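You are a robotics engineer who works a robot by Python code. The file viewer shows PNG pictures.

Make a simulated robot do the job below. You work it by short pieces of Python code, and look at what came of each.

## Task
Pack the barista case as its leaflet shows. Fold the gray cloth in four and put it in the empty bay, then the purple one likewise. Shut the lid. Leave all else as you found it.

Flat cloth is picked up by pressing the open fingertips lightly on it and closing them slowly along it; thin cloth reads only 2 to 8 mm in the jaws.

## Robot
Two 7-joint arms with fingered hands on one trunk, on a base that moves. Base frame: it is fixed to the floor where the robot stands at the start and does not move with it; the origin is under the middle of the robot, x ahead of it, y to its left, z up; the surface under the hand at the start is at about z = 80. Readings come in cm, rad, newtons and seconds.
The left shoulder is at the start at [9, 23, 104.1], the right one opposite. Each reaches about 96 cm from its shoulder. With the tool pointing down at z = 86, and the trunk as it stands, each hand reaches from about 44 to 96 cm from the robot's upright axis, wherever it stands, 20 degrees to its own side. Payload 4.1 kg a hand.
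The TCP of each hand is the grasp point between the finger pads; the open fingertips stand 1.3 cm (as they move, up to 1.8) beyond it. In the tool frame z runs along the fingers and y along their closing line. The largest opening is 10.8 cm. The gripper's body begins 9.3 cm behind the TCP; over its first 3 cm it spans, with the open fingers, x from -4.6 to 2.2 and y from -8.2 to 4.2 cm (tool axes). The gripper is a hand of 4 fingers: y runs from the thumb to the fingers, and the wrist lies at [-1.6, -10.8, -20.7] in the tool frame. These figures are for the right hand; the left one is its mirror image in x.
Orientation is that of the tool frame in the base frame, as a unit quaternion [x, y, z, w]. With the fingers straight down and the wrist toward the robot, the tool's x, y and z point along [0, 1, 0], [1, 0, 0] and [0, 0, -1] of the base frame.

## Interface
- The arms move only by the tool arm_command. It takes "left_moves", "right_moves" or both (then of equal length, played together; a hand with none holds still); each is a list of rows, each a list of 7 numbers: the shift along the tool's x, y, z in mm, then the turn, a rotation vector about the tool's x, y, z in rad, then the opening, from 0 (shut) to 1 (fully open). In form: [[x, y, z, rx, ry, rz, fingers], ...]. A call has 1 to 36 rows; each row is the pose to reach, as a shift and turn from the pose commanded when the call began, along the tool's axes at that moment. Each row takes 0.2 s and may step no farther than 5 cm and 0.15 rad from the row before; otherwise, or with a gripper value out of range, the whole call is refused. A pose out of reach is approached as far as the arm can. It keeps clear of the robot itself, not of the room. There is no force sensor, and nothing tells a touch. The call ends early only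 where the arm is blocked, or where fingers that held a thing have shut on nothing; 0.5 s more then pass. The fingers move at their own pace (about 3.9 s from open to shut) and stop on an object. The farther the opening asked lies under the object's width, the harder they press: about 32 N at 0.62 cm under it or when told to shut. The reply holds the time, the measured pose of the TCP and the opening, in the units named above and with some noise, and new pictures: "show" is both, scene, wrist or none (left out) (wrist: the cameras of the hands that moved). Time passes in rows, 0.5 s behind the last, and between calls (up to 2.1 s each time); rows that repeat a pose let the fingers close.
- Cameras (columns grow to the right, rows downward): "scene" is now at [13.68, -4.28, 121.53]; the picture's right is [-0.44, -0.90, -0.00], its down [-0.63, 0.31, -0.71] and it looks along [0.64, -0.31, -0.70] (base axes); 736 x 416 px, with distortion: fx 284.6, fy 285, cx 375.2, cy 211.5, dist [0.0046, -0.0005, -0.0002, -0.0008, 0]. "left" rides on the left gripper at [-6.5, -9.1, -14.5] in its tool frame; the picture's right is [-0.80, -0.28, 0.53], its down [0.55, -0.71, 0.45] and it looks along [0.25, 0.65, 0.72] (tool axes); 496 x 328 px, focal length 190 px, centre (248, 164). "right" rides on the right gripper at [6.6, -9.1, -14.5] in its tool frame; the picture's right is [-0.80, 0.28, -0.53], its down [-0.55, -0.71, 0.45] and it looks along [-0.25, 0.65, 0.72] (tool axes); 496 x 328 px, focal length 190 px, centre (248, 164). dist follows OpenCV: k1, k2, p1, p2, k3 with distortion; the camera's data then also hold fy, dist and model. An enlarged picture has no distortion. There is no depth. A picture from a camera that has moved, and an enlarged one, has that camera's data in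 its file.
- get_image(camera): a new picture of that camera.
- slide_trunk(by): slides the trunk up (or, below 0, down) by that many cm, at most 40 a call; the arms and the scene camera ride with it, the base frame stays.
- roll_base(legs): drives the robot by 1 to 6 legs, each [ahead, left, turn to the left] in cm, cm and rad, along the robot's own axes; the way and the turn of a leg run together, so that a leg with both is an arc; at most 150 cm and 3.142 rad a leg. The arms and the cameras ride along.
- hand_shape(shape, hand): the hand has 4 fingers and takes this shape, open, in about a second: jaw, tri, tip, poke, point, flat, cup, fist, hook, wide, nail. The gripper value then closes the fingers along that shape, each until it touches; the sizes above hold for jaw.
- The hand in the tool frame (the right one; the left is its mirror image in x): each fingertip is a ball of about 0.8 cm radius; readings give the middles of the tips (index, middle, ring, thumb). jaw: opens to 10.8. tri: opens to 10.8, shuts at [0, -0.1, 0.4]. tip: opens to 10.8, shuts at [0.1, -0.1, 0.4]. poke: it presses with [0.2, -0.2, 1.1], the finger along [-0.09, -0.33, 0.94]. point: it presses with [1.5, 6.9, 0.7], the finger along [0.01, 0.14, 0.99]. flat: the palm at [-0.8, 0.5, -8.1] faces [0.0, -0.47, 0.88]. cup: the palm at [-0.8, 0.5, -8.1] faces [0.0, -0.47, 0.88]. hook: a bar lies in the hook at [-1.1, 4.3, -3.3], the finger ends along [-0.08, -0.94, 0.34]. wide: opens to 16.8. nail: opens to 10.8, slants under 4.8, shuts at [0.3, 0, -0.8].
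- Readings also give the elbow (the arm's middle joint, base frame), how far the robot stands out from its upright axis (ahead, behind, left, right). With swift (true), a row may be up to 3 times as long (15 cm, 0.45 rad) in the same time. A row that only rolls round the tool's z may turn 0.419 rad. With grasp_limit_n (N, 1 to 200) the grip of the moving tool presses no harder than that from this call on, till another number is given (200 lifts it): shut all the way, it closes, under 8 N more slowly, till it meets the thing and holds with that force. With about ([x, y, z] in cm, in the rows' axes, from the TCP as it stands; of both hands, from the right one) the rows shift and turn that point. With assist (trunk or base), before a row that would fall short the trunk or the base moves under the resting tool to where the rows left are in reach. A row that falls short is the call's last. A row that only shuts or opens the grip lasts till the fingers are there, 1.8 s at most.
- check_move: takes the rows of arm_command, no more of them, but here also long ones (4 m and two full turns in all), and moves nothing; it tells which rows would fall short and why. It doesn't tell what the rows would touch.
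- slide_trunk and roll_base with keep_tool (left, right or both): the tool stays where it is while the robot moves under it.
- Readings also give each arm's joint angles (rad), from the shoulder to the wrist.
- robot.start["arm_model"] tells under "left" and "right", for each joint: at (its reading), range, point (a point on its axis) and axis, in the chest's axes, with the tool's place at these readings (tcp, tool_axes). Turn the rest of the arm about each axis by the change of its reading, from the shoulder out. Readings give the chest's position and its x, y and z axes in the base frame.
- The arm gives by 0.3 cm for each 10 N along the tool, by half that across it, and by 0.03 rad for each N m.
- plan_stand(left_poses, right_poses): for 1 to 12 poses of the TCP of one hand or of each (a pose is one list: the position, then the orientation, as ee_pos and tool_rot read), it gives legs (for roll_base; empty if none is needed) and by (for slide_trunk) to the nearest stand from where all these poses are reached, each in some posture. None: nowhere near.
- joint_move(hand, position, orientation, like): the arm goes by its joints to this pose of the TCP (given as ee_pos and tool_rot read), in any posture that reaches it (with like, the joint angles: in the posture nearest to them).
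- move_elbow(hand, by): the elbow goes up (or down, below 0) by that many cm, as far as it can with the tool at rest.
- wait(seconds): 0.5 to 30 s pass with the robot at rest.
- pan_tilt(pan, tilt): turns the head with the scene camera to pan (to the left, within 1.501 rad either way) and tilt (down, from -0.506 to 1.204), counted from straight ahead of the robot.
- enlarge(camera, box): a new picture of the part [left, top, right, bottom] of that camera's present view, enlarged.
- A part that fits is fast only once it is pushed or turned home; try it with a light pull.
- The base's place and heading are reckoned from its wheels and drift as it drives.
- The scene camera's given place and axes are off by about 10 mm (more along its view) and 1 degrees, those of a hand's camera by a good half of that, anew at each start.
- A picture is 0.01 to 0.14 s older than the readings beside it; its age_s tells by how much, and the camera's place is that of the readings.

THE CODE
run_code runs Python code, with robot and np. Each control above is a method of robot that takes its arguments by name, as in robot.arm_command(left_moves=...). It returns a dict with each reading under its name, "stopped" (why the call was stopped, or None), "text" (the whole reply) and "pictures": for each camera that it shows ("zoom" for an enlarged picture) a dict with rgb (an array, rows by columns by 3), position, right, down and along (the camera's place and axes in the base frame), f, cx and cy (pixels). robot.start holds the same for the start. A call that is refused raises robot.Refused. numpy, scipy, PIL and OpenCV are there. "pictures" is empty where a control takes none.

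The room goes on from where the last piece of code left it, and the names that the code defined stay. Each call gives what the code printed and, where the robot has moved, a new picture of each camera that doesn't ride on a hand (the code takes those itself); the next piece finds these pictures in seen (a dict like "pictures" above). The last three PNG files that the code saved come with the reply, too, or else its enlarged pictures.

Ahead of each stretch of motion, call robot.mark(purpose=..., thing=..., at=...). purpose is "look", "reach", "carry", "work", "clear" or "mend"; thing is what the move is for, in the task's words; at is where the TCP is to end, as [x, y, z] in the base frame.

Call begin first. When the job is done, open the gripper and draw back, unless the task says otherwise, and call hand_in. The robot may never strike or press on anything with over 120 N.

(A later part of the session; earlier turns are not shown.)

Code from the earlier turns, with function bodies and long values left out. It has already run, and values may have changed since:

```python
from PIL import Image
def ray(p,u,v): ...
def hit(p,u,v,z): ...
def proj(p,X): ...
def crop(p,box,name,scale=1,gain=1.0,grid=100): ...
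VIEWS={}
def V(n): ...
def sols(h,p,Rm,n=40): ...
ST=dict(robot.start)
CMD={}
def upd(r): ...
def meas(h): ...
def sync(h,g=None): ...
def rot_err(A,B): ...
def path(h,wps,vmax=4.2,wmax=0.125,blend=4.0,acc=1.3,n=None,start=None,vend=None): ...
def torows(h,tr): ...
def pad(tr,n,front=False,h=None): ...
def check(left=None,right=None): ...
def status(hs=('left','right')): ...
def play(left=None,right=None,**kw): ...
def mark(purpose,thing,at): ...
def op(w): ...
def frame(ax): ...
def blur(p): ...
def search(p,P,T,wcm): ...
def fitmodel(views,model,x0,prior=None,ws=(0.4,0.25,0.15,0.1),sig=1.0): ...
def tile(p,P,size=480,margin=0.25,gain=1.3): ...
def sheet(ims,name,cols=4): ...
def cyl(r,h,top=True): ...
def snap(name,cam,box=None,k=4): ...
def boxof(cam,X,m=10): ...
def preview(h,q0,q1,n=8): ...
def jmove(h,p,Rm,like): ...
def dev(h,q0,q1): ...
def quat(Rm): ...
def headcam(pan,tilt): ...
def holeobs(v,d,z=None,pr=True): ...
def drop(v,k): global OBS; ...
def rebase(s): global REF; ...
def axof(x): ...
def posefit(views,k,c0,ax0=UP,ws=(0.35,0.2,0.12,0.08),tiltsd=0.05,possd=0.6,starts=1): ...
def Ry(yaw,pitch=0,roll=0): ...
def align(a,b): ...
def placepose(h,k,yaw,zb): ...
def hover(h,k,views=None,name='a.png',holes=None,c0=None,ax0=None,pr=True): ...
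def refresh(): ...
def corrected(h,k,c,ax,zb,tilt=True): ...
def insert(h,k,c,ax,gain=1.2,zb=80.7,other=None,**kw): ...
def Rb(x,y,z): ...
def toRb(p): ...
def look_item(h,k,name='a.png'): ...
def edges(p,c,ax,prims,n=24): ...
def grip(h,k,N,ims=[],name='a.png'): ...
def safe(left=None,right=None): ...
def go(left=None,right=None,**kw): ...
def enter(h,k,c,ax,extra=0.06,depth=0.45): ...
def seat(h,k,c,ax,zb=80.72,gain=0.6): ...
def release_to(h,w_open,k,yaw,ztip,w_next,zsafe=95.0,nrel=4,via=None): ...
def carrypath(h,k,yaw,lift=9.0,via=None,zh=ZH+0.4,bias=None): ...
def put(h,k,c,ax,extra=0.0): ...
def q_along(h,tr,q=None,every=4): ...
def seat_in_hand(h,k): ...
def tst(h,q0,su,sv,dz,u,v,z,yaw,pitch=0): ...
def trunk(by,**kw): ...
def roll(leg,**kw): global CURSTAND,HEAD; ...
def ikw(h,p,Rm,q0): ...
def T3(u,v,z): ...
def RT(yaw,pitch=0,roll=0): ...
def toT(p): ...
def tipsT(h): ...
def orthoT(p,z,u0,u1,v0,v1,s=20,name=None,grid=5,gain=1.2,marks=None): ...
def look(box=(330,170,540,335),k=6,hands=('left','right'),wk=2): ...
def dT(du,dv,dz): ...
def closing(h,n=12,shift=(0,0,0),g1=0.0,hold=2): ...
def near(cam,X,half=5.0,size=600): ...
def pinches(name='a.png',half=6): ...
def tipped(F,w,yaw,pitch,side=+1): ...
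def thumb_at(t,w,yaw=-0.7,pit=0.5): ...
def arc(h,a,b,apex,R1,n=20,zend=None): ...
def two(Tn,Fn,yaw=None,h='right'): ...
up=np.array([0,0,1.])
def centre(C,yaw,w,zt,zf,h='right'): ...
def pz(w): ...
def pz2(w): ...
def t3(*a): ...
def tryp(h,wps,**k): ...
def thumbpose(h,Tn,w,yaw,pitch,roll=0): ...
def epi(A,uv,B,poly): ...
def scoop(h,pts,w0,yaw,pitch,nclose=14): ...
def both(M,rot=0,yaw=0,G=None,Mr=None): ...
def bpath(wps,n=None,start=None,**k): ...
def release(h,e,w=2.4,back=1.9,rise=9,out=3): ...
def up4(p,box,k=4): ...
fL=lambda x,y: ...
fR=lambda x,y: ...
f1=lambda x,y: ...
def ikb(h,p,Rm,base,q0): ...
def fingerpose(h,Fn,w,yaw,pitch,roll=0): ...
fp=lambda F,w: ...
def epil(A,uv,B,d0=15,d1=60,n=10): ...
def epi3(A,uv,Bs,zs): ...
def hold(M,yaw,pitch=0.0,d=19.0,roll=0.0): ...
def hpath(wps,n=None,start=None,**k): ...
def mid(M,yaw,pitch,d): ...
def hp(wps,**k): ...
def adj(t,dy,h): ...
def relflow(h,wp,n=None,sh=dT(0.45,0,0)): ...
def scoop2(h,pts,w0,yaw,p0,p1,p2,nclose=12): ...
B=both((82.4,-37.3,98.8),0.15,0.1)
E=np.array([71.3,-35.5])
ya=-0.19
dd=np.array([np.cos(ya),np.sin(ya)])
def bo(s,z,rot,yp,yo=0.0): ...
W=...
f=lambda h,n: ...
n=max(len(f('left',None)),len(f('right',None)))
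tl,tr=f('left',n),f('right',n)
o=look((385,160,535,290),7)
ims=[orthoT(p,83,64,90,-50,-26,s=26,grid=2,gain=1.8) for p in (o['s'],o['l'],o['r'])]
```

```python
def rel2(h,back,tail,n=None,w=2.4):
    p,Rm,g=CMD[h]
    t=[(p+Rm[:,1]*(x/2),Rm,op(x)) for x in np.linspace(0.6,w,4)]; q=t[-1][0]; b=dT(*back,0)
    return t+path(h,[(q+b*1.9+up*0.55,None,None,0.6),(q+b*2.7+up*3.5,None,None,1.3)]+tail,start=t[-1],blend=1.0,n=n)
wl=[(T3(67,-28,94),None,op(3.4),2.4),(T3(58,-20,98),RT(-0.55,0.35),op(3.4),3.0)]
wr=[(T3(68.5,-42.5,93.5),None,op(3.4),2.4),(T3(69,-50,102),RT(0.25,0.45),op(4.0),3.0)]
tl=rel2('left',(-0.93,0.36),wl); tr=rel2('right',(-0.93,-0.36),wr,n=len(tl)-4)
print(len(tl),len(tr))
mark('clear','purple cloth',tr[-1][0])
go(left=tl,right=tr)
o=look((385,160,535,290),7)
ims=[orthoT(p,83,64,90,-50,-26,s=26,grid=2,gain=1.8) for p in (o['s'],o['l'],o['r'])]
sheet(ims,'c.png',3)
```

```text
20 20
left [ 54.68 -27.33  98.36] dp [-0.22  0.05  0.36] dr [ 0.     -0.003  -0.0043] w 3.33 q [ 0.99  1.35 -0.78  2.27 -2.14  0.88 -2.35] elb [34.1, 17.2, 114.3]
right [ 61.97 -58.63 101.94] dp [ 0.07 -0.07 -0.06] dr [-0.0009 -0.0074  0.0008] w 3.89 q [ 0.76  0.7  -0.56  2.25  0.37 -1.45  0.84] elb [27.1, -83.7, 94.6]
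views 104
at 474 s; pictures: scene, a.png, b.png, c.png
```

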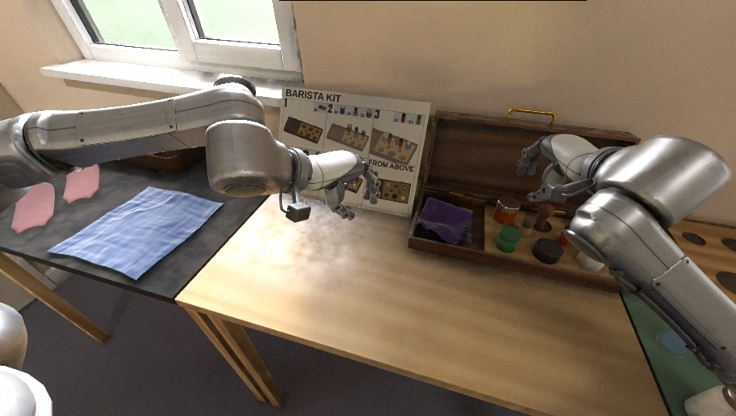

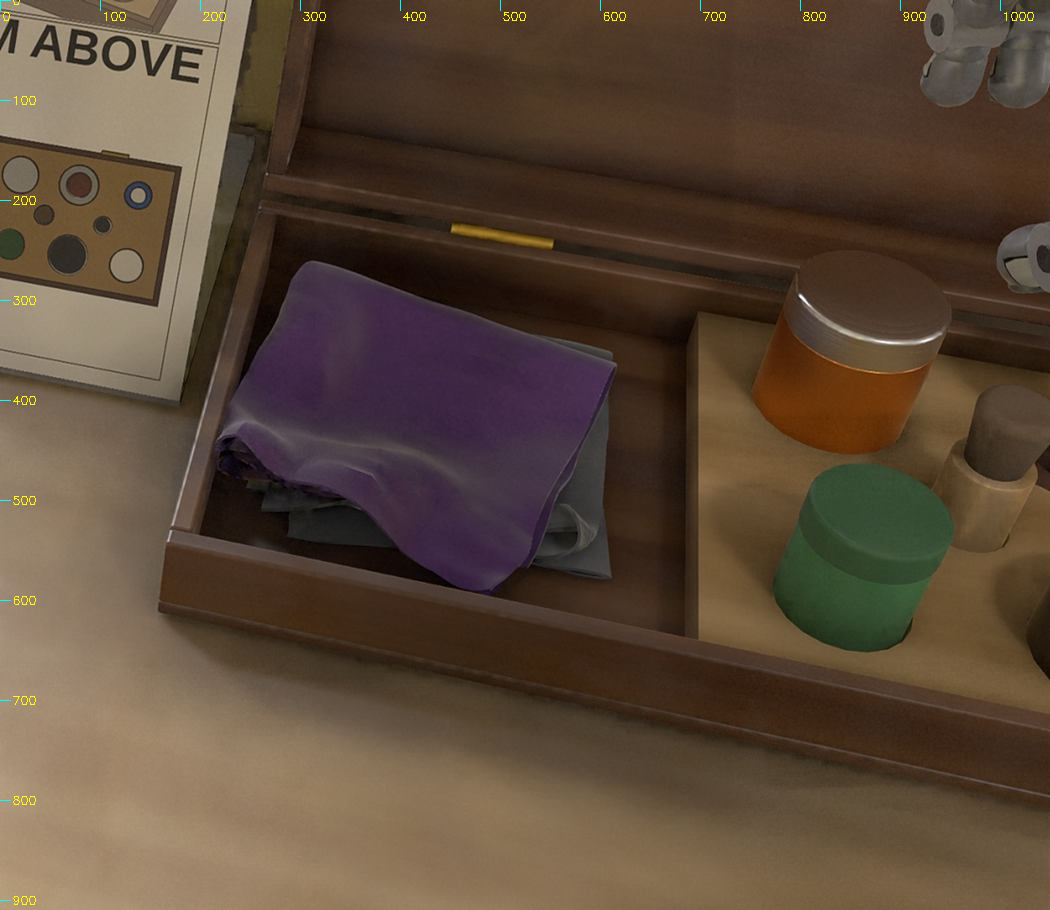

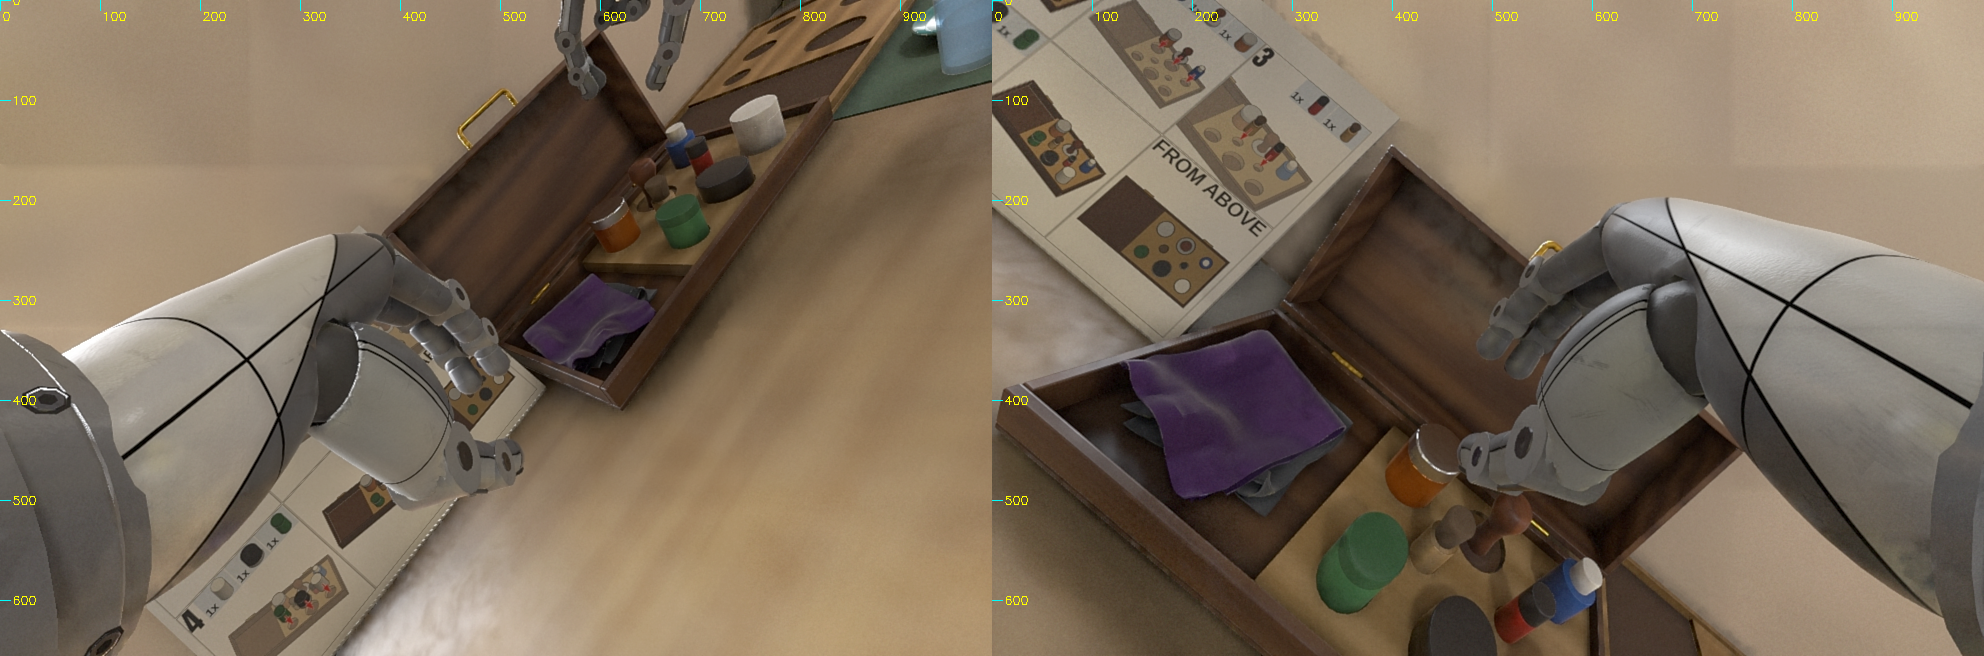

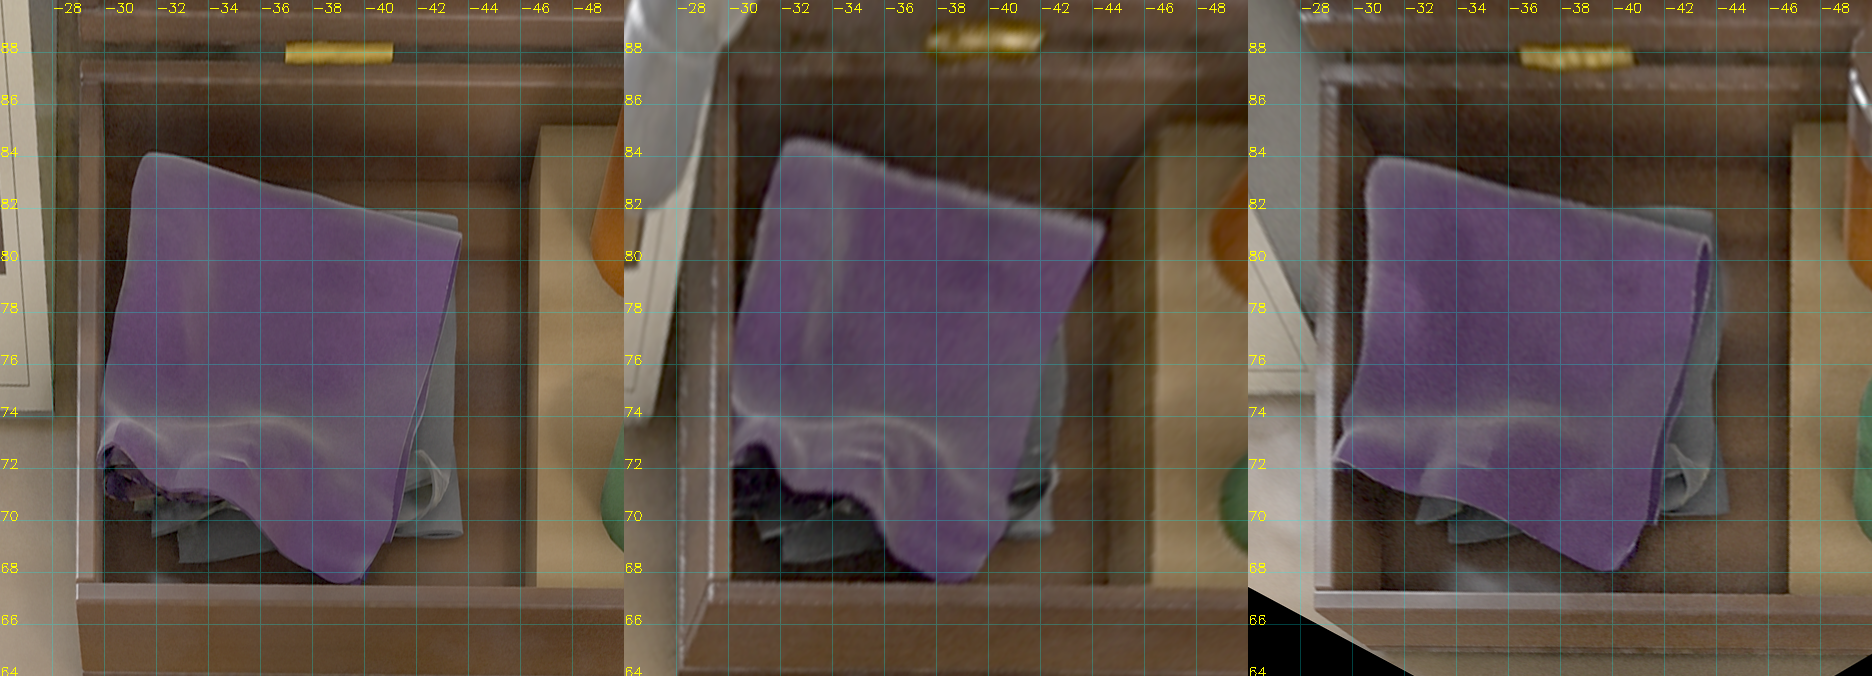

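```python
S=snap('S109','scene',[408,190,480,252],17); crop(S,[0,0,S['rgb'].shape[1],S['rgb'].shape[0]],'a.png',gain=2.0)
L=snap('L109','left',[250,125,340,205],12); crop(L,[0,0,L['rgb'].shape[1],L['rgb'].shape[0]],'b.png',gain=2.0)
Rr=snap('R109','right',[40,150,200,270],8); crop(Rr,[0,0,Rr['rgb'].shape[1],Rr['rgb'].shape[0]],'c.png',gain=2.0)
```

```text
at 474 s; pictures: a.png, b.png, c.png
```

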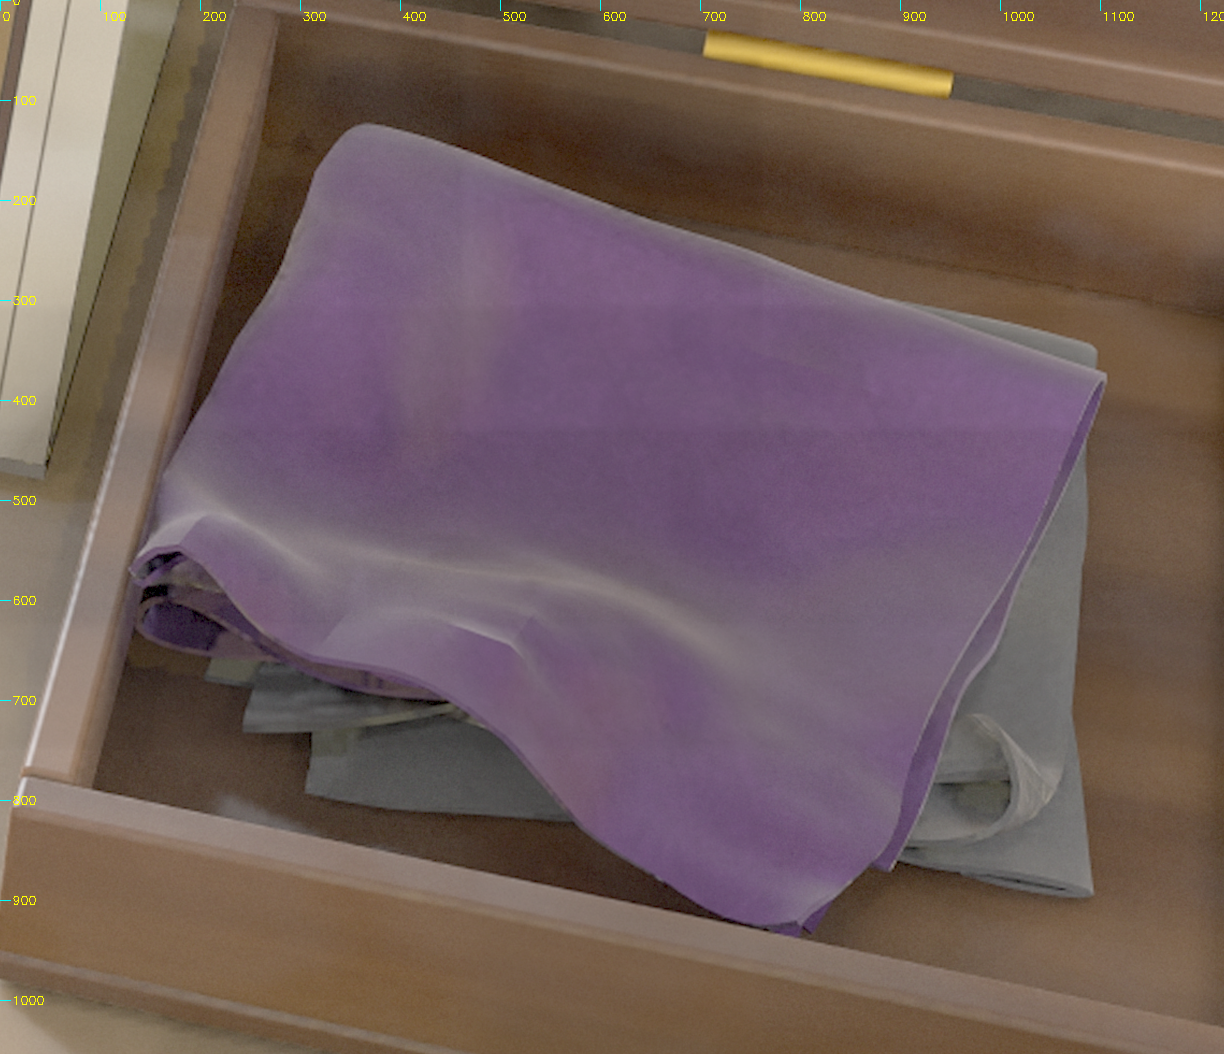

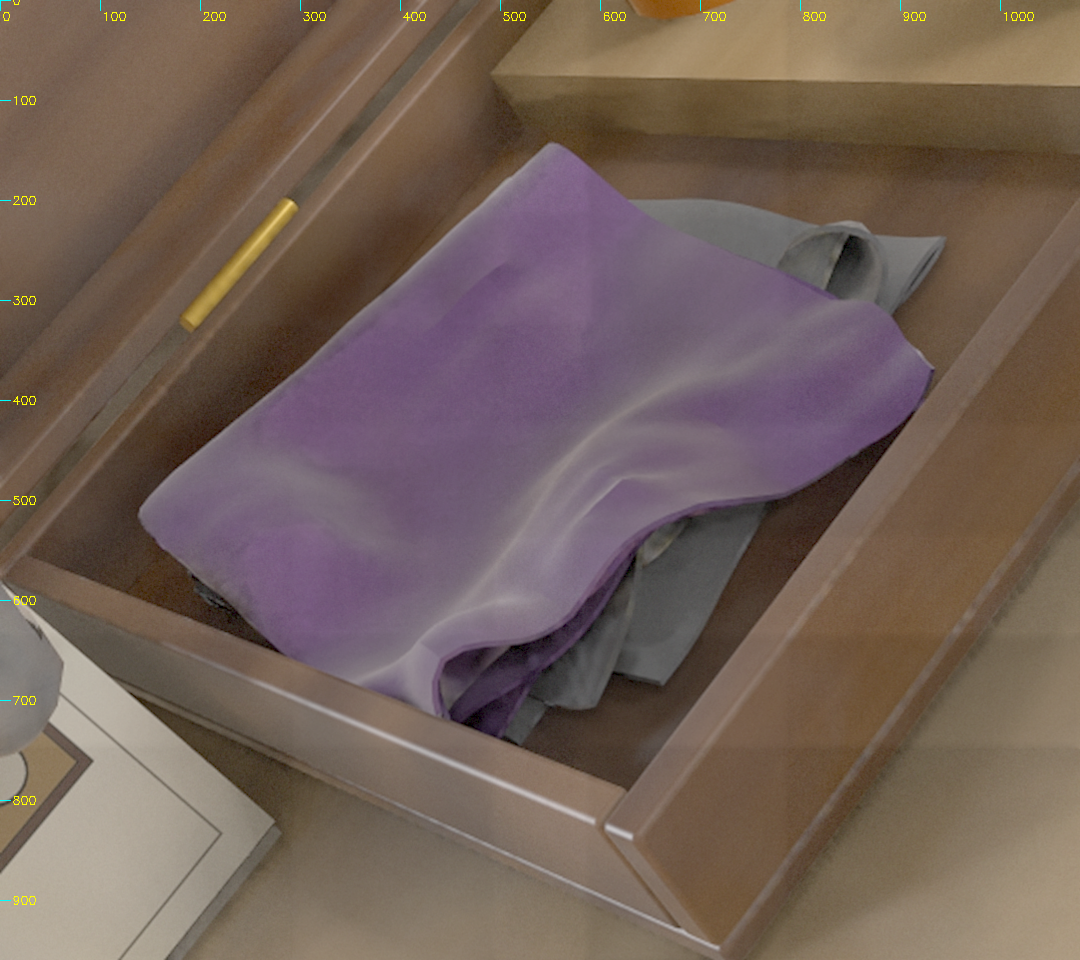

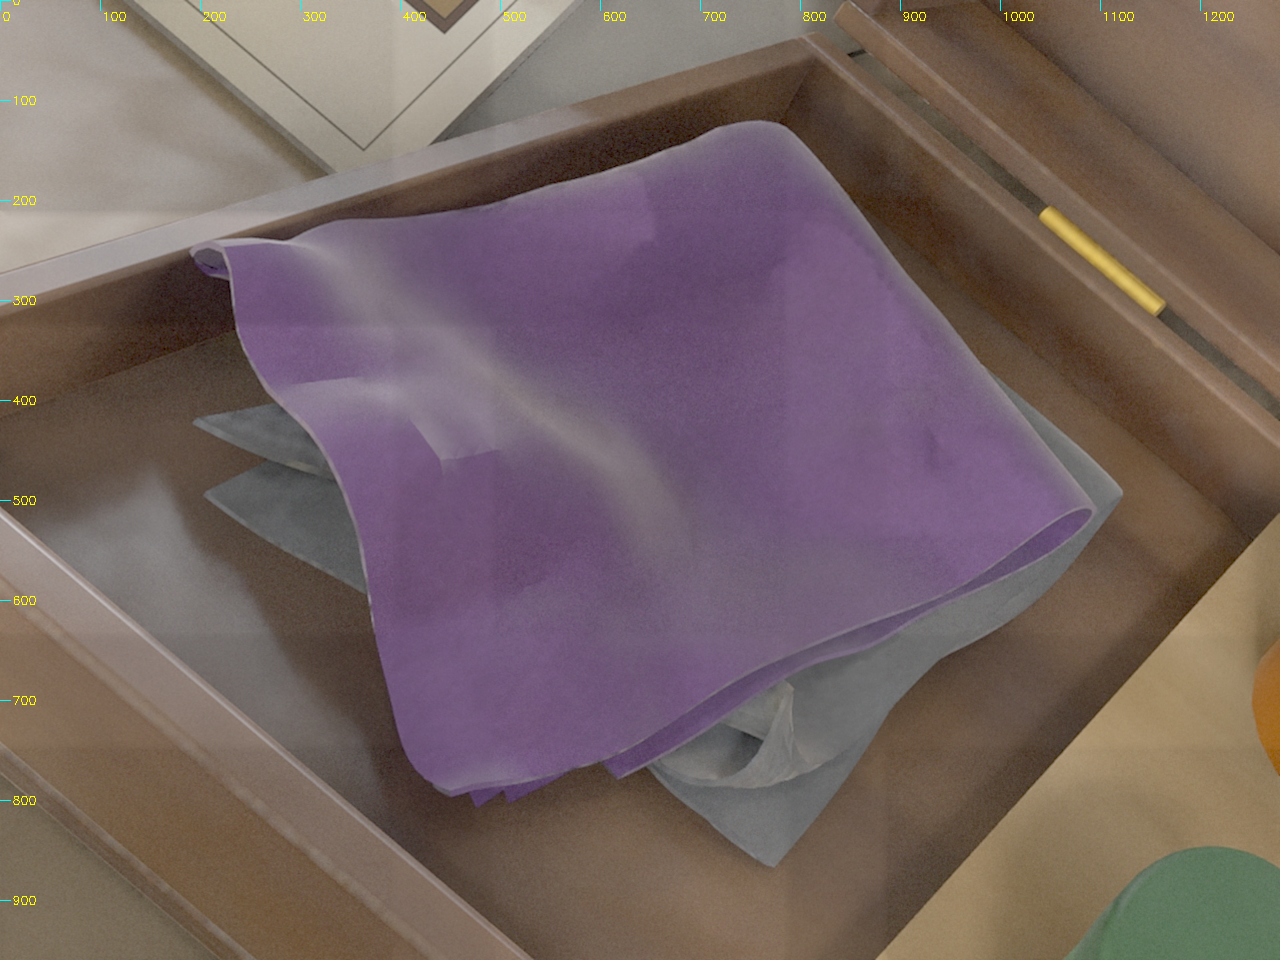

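```python
print('corner',t3((S,131,571),(Rr,191,253)),t3((S,131,571),(L,436,708),(Rr,191,253)))
print('top of curl',t3((S,180,547),(L,441,660),(Rr,226,248)))
for p,uvs in ((S,[(78,783),(130,600),(200,300),(272,18)]),(L,[(626,790),(500,737),(300,663),(25,557)]),(Rr,[(0,312),(180,258),(500,155),(815,50)])):
    print([toT(hit(p,*uv,83.8)).round(2).tolist() for uv in uvs])
print('rim corner',t3((S,78,783),(L,626,790)))
print('hinge',t3((S,705,43),(L,187,325),(Rr,1045,213)),t3((S,952,84),(L,290,203),(Rr,1160,308)))
print('purple far left',t3((S,350,128),(Rr,760,122)),'far right',t3((S,1103,375),(L,553,143),(Rr,1090,512)))
S2=snap('S110','scene',[420,90,660,200],6); crop(S2,[0,0,S2['rgb'].shape[1],S2['rgb'].shape[0]],'a.png',gain=1.6)
L2=snap('L110','left',[180,5,340,130],8); crop(L2,[0,0,L2['rgb'].shape[1],L2['rgb'].shape[0]],'b.png',gain=1.6)
```

```text
corner (array([ 71.54, -29.78,  83.63]), [0.01, 0.01]) (array([ 71.45, -29.84,  83.75]), [0.06, 0.04, 0.03])
top of curl (array([ 71.4 , -30.45,  84.43]), [0.01, 0.03, 0.03])
[[66.86, -29.79, 83.8], [70.75, -29.87, 83.8], [77.81, -29.8, 83.8], [85.48, -29.83, 83.8]]
[[66.79, -29.67, 83.8], [69.73, -29.76, 83.8], [75.2, -29.75, 83.8], [85.49, -29.84, 83.8]]
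[[68.8, -29.84, 83.8], [71.23, -29.92, 83.8], [77.05, -29.96, 83.8], [85.85, -29.9, 83.8]]
rim corner (array([ 67.04, -29.77,  83.58]), [0.03, 0.03])
hinge (array([ 86.84, -36.97,  83.78]), [0.04, 0.02, 0.03]) (array([ 86.72, -41.  ,  83.9 ]), [0.03, 0.02, 0.02])
purple far left (array([ 82.29, -31.52,  84.15]), [0.07, 0.07]) far right (array([ 80.16, -43.69,  83.56]), [0.12, 0.04, 0.08])
at 474 s; pictures: a.png, b.png
```

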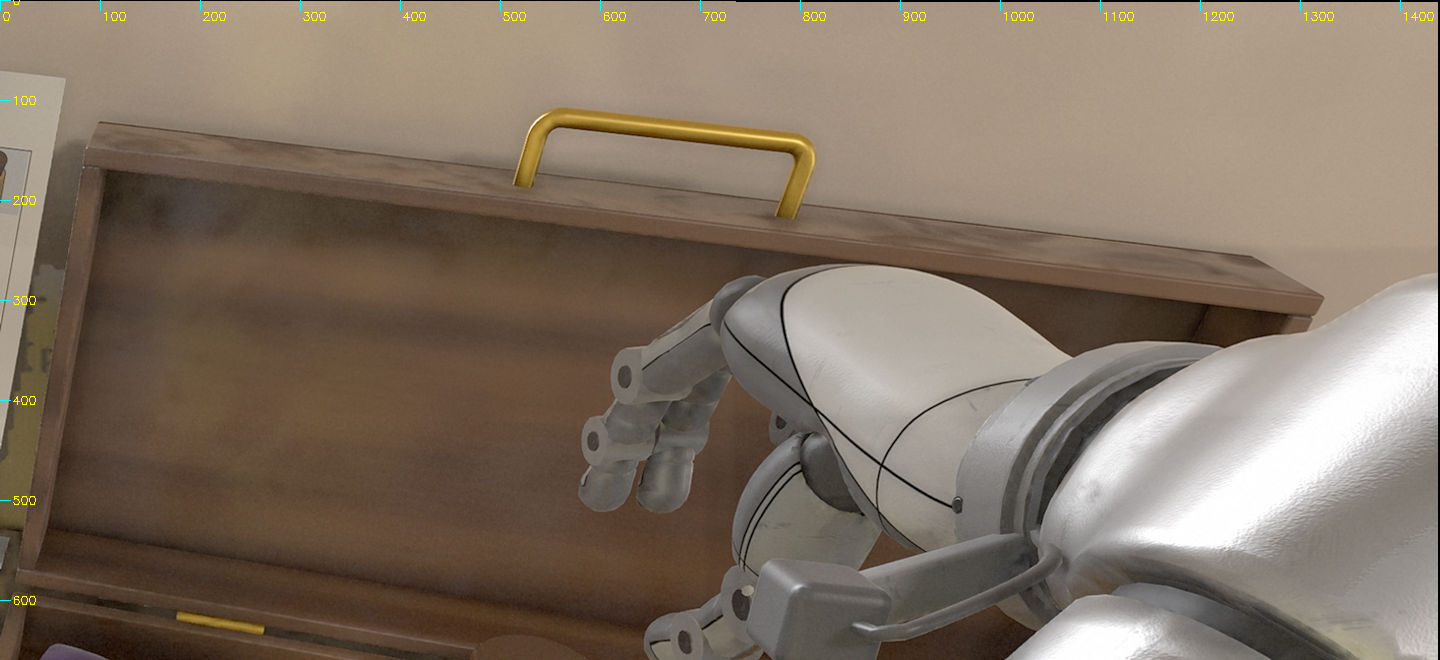

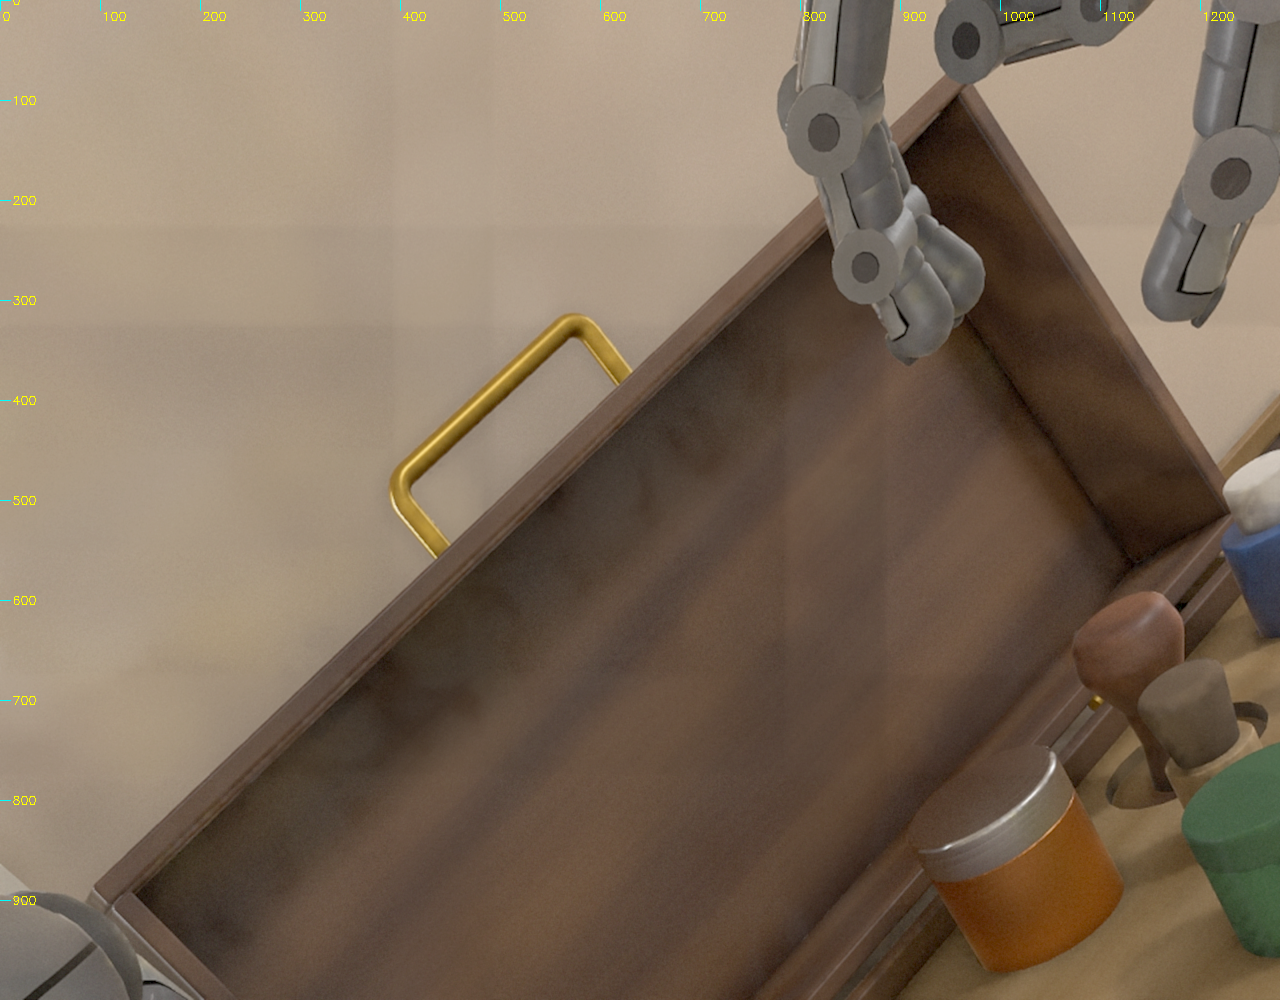

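```python
print('bar L',t3((S2,546,119),(L2,398,480)),'bar R',t3((S2,805,146),(L2,574,321)))
print('lid front-left top',t3((S2,85,150),(L2,92,888)),'front-right top',t3((S2,1323,297),(L2,957,75)))
polyL=[(410,470),(560,330)]
print('bar mid',epi(S2,(675,131),L2,polyL))
for nm,uv in (('foot L',(523,183)),('foot R',(787,214)),('back-left',(100,123)),('back-right',(1252,257))):
    for u in (92,93,94,95,96):
        o_,d_=ray(S2,*uv); oT=toT(o_); dT_=toT(o_+d_)-oT; X=oT+dT_*(u-oT[0])/dT_[0]; print(nm,X.round(2),end=' | ')
    print()
print(toT(np.array(ST['chest position'])), ST['robot x, y, heading'])
Rr2=snap('R110','right',[160,50,340,230],6); crop(Rr2,[0,0,Rr2['rgb'].shape[1],Rr2['rgb'].shape[0]],'c.png',gain=1.6)
sc=robot.get_image(camera='scene')['pictures']['scene']; Image.fromarray(sc['rgb']).resize((1472,832)).save('a.png')
```

```text
bar L (array([ 92.72, -47.03, 106.61]), [0.03, 0.03]) bar R (array([ 93.23, -56.72, 106.48]), [0.0, 0.0])
lid front-left top (array([ 90.49, -29.18, 104.12]), [0.02, 0.02]) front-right top (array([ 90.57, -74.91, 103.93]), [0.05, 0.05])
bar mid (0.02, array([ 93.03, -51.9 , 106.58]))
foot L [ 92.   -46.79 104.24] | foot L [ 93.   -46.98 103.85] | foot L [ 94.   -47.16 103.46] | foot L [ 95.   -47.34 103.07] | foot L [ 96.   -47.52 102.68] | 
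foot R [ 92.   -56.73 104.21] | foot R [ 93.   -57.05 103.82] | foot R [ 94.   -57.36 103.43] | foot R [ 95.   -57.68 103.04] | foot R [ 96.   -58.   102.65] | 
back-left [ 92.   -29.56 104.73] | back-left [ 93.   -29.51 104.35] | back-left [ 94.   -29.46 103.97] | back-left [ 95.   -29.4  103.58] | back-left [ 96.   -29.35 103.2 ] | 
back-right [ 92.   -72.72 104.6 ] | back-right [ 93.   -73.26 104.22] | back-right [ 94.   -73.79 103.83] | back-right [ 95.   -74.32 103.44] | back-right [ 96.   -74.86 103.06] | 
[  3.61942347 -35.15805418 113.12      ] [-1.4, -35.53, -0.148]
at 474 s; pictures: c.png, a.png
```

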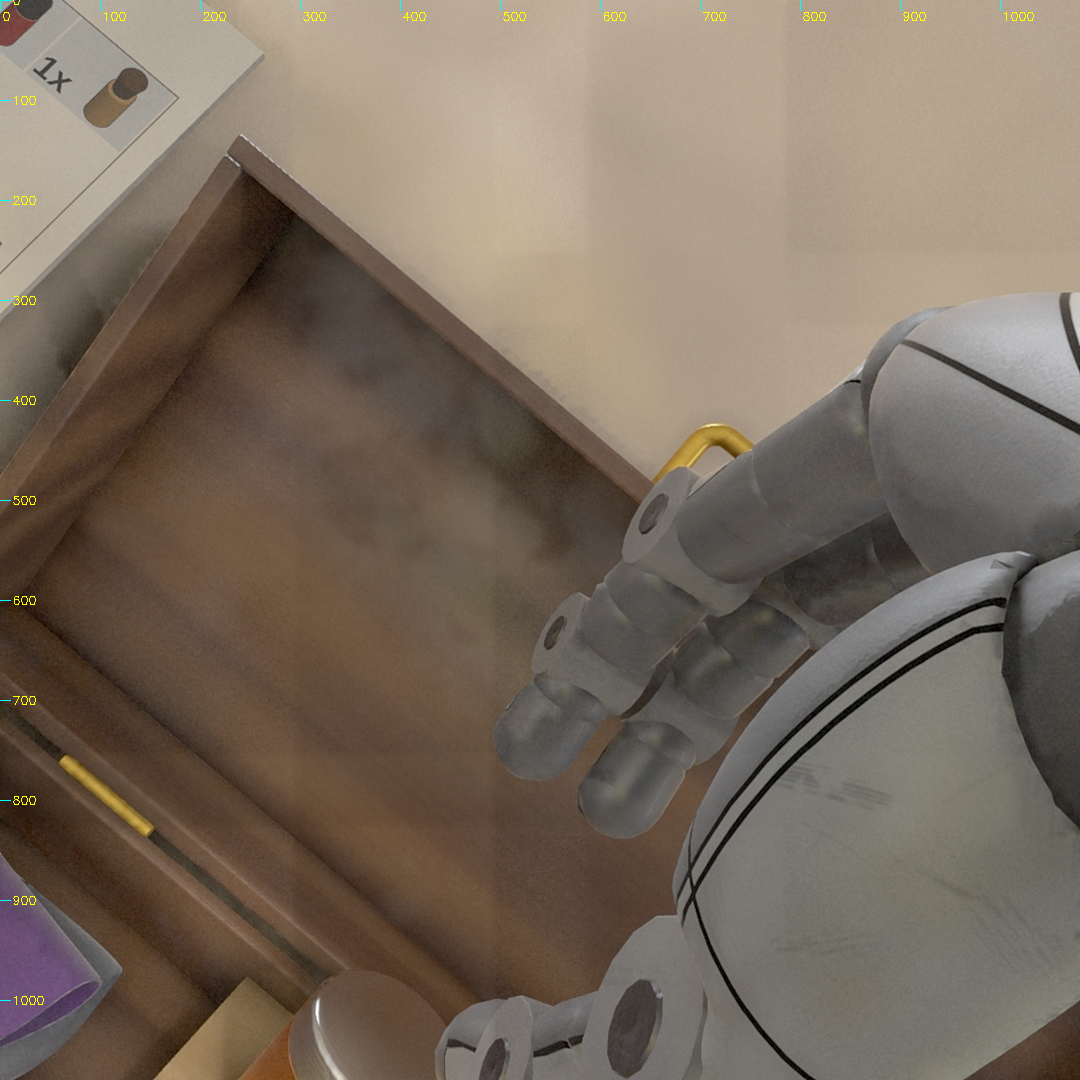

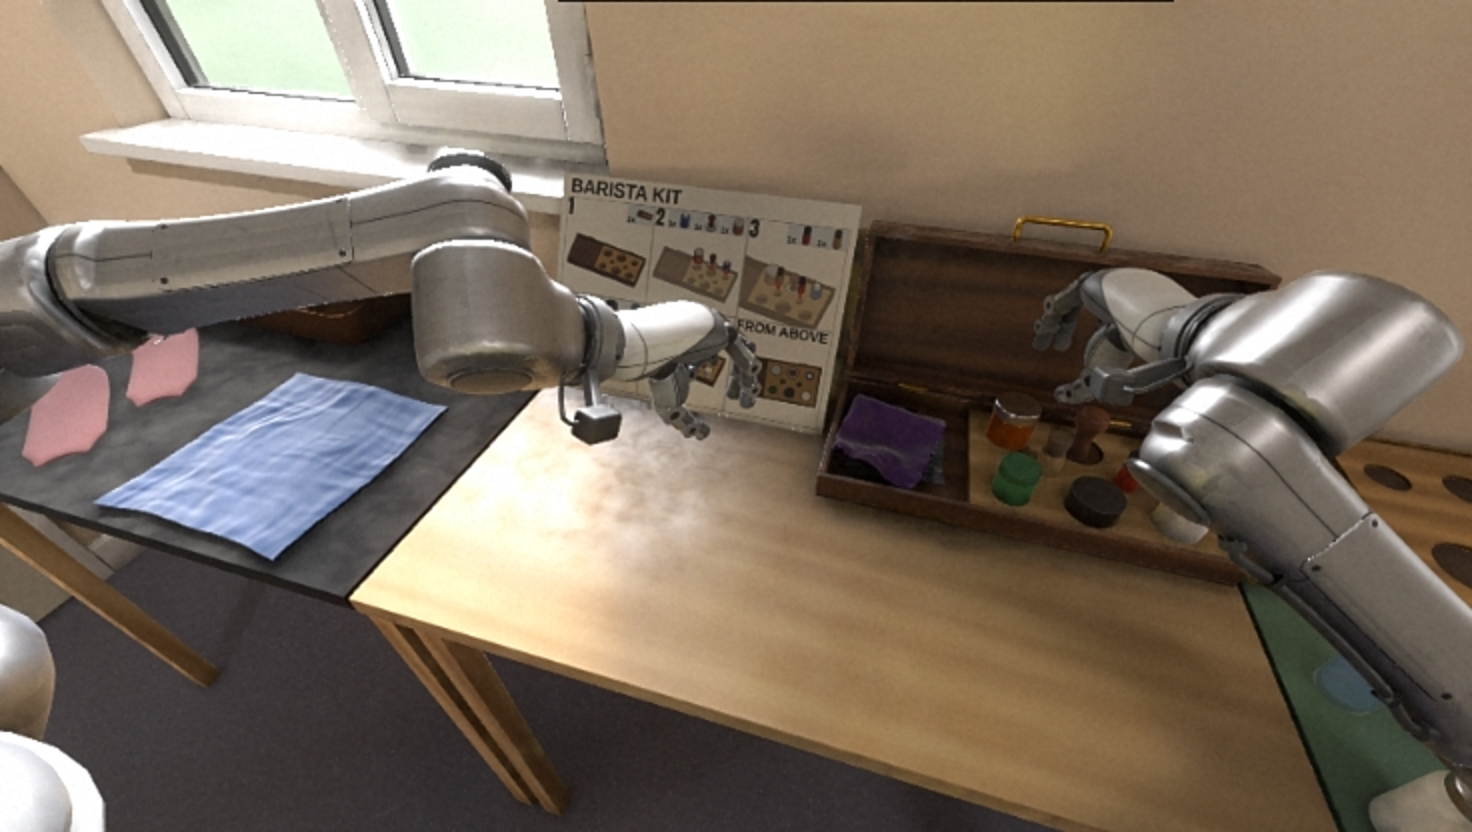

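```python
print('wall?',toT(hit(V('S94'),200,374,80)).round(1),toT(hit(V('S94'),280,380,80)).round(1))
scv=snap('S111','scene',None,2)
print('cup',toT(hit(scv,1340,700,80)).round(1),'jar',toT(hit(scv,1400,825,84)).round(1))
Lk=V('L98'); print('cup base',toT(hit(Lk,895,290,80)).round(1),'jar base',toT(hit(Lk,965,160,80)).round(1) )
HG=np.array([86.78,83.85]); RB,NB=23.48,2.02; VB=-51.9
def bar(th): return np.array([HG[0]-RB*np.cos(th)+NB*np.sin(th),VB,HG[1]+RB*np.sin(th)+NB*np.cos(th)])
TH0=np.radians(100.4)
def lidpose(th,g,dep=0.55,out=0):
    pit=0.22+(0.8-0.22)*(1-th/TH0); Rm=RT(0.0,pit); return (T3(*bar(th))+Rm[:,2]*(dep-out),Rm,g)
pre=lidpose(TH0,op(2.8),out=4.0); gr=lidpose(TH0,op(2.8))
ta=path('right',[(T3(82,-51.5,112),RT(0.1,0.3),op(2.8),3.5),pre+(2.5,),gr+(1.0,)],blend=3.5)
print(len(ta),[toT(x[0]).round(1).tolist() for x in ta[::2]])
q=q_along('right',ta,every=5)
arc=[lidpose(th,0.0) for th in np.linspace(TH0,0,21)]
q_along('right',arc,q,every=3)
try: safe(right=ta+arc); print('ok')
except Exception as ex: print(str(ex)[:500])
```

```text
wall? [65. 11. 80.] [65.7  7.3 80. ]
cup [ 55.1 -80.   80. ] jar [ 43.  -76.4  84. ]
cup base [ 56.2 -79.6  80. ] jar base [  55.7 -109.5   80. ]
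15 [[69.6, -50.1, 102.4], [73.7, -50.5, 105.6], [79.2, -51.2, 109.8], [84.2, -51.6, 111.5], [89.0, -51.8, 110.6], [92.1, -51.9, 109.3], [92.8, -51.9, 107.7], [93.1, -51.9, 106.0]]
    [ 76. -15. 110.] [ 1.09  0.66 -0.55  1.83  0.58 -1.52  0.78] 0.0 [ 42. -39.  -9.]
    [ 88. -15. 110.] [ 1.34  0.51 -0.64  1.18  0.62 -1.35  0.66] 0.0 [ 46. -31.  -2.]
    [ 90. -15. 106.] [ 1.33  0.48 -0.67  1.08  0.6  -1.26  0.66] 0.0 [ 46. -30.  -3.]
    [ 86. -15. 107.] [ 1.22  0.54 -0.64  1.37  0.52 -1.36  0.76] 0.0 [ 45. -34.  -6.]
    [ 80. -15. 107.] [ 1.08  0.61 -0.62  1.7   0.42 -1.46  0.87] 0.0 [ 43. -37. -10.]
    [ 74. -15. 105.] [ 0.94  0.65 -0.62  1.96  0.28 -1.51  0.95] 0.0 [ 39. -40. -14.]
    [ 69. -15. 101.] [ 0.78  0.67 -0.66  2.15  0.1  -1.51  1.02] 0.0 [ 36. -42. -19.]
    [ 65. -16.  97.] [ 0.61  0.67 -0.74  2.24 -0.14 -1.44  1.08] 0.0 [ 31. -44. -23.]
    [ 62. -16.  91.] [ 0.43  0.66 -0.81  2.23 -0.42 -1.28  1.17] 0.0 [ 25. -44. -27.]
    [ 61. -16.  85.] [ 0.28  0.64 -0.85  2.1  -0.7  -1.09  1.32] 0.0 [ 20. -44. -30.]
ok
at 474 s; pictures: scene, 3796_zoom.png, 3797_zoom.png, 3798_zoom.png
```

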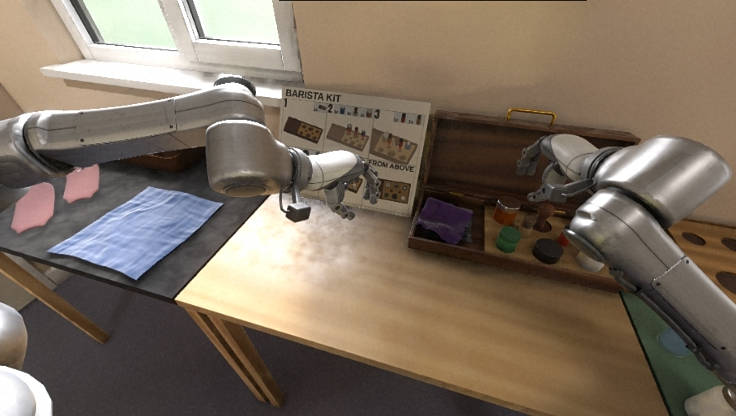

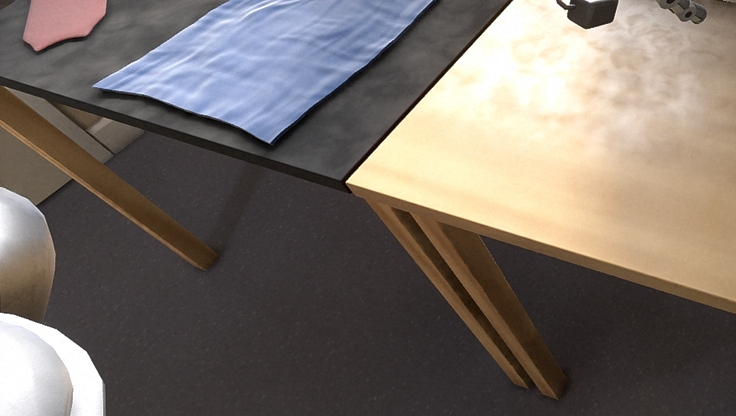

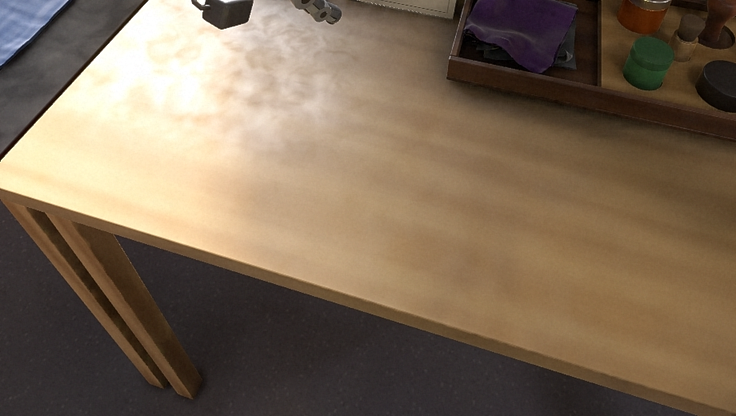

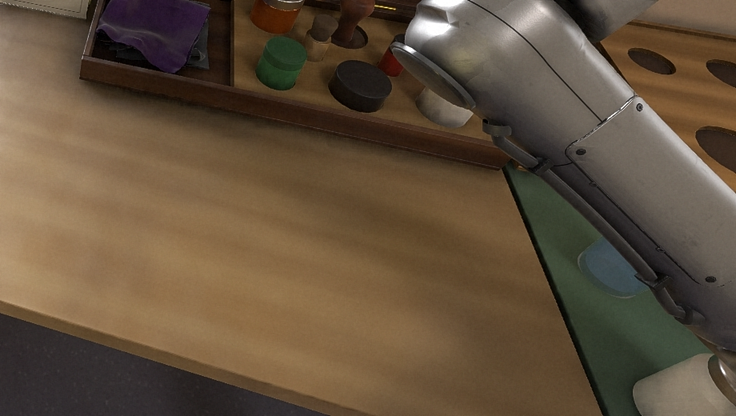

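```python
X=T3(45,-81,84)
good=[]
for k in VIEWS:
    p=V(k); uv=proj(p,X); d=(X-p['position'])@p['along']; H_,W_=p['rgb'].shape[:2]
    if d>0 and 0<uv[0]<W_ and 0<uv[1]<H_: good.append((k,round(float(p['f']/d),1)))
print(good)
S3=snap('S112','scene',[600,270,736,416],7); crop(S3,[0,0,S3['rgb'].shape[1],S3['rgb'].shape[0]],'a.png',gain=1.6)
Lk=V('L97'); crop(Lk,[0,0,Lk['rgb'].shape[1],Lk['rgb'].shape[0]],'b.png',gain=1.4)
print(toT(Lk['position']))
```

```text
[('S0', 22.0), ('S4', 21.4), ('L74', 7.3), ('L75', 7.3), ('L76', 8.0), ('L77', 7.9), ('L78', 8.4), ('L97', 7.2), ('S111', 13.5)]
[ 32.75717718   0.13518189 118.92905376]
at 474 s; pictures: a.png, b.png
```

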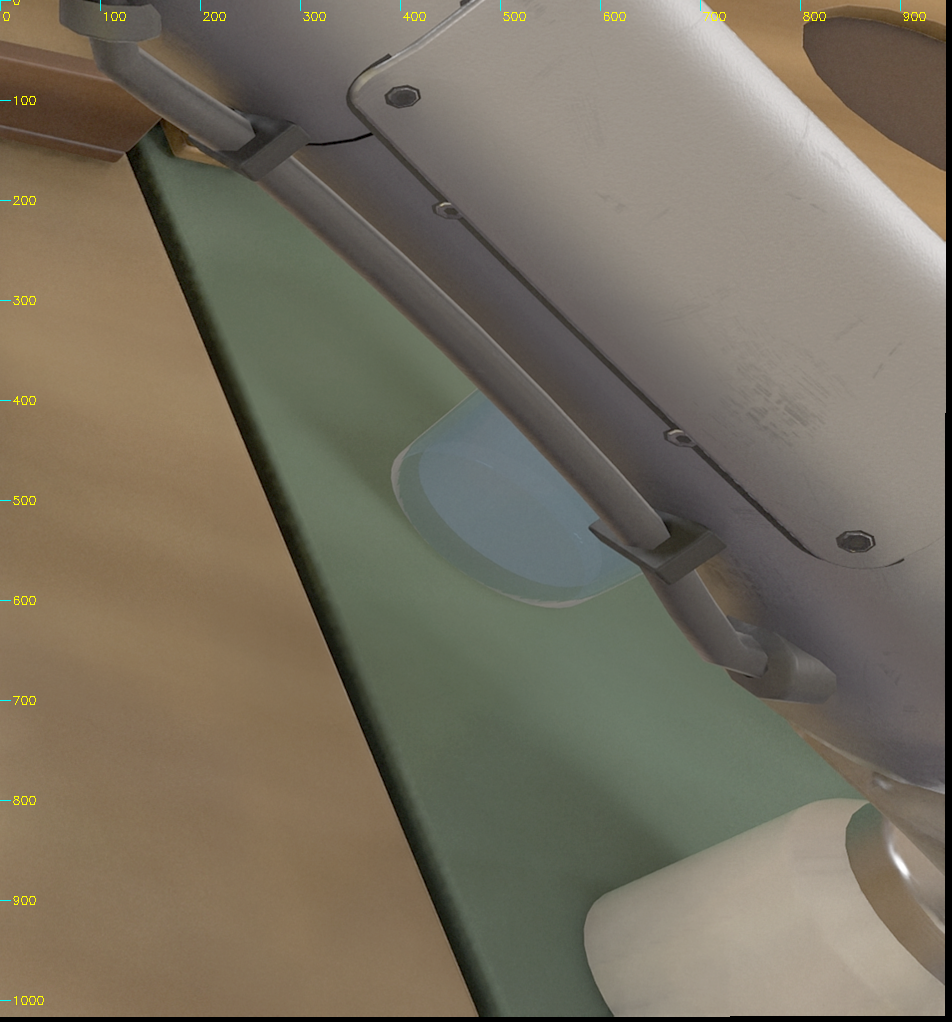

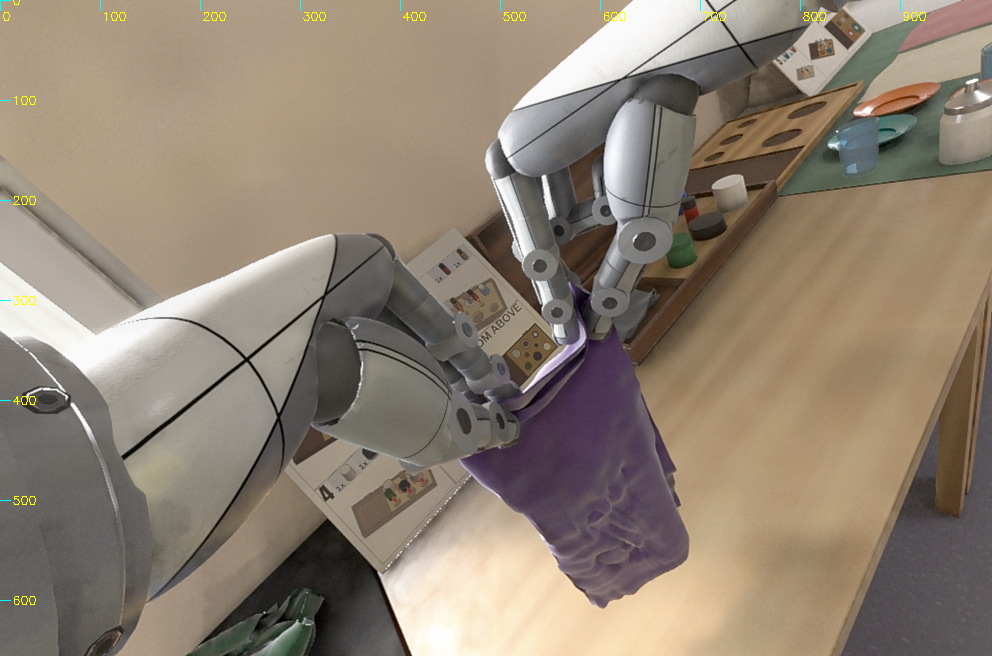

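```python
Lk=V('L97'); B=hit(Lk,964,164,80); print('jar near base',toT(B).round(1), 'left base',toT(hit(Lk,940,157,80)).round(1))
print('cup',toT(hit(Lk,860,173,80)).round(1))
for v in (-80,-82,-84):
    o_,d_=ray(Lk,972,80); oT=toT(o_); dT_=toT(o_+d_)-oT; print('knob',(oT+dT_*(v-oT[1])/dT_[1]).round(1))
ims=[orthoT(V(k),80,36,66,-96,-68,s=16,grid=5,gain=1.5) for k in ('S0','S4','L97','S111')]
sheet(ims,'a.png',4)
print('wall from left table',toT(hit(scv,455,380,80)).round(1))
Rw=V('R97'); crop(Rw,[0,0,Rw['rgb'].shape[1],Rw['rgb'].shape[0]],'b.png',gain=1.4)
Sw=V('S92'); print(toT(hit(Sw,230,466,80)).round(1),toT(hit(Sw,20,433,80)).round(1))
```

```text
jar near base [ 44.6 -77.6  80. ] left base [ 47.5 -81.   80. ]
cup [ 56.1 -79.7  80. ]
knob [ 44.7 -80.   90.4]
knob [ 45.  -82.   89.7]
knob [ 45.3 -84.   89. ]
wall from left table [74.2 28.7 80. ]
[97.4 18.9 80. ] [97.4 35.5 80. ]
at 474 s; pictures: a.png, b.png
```

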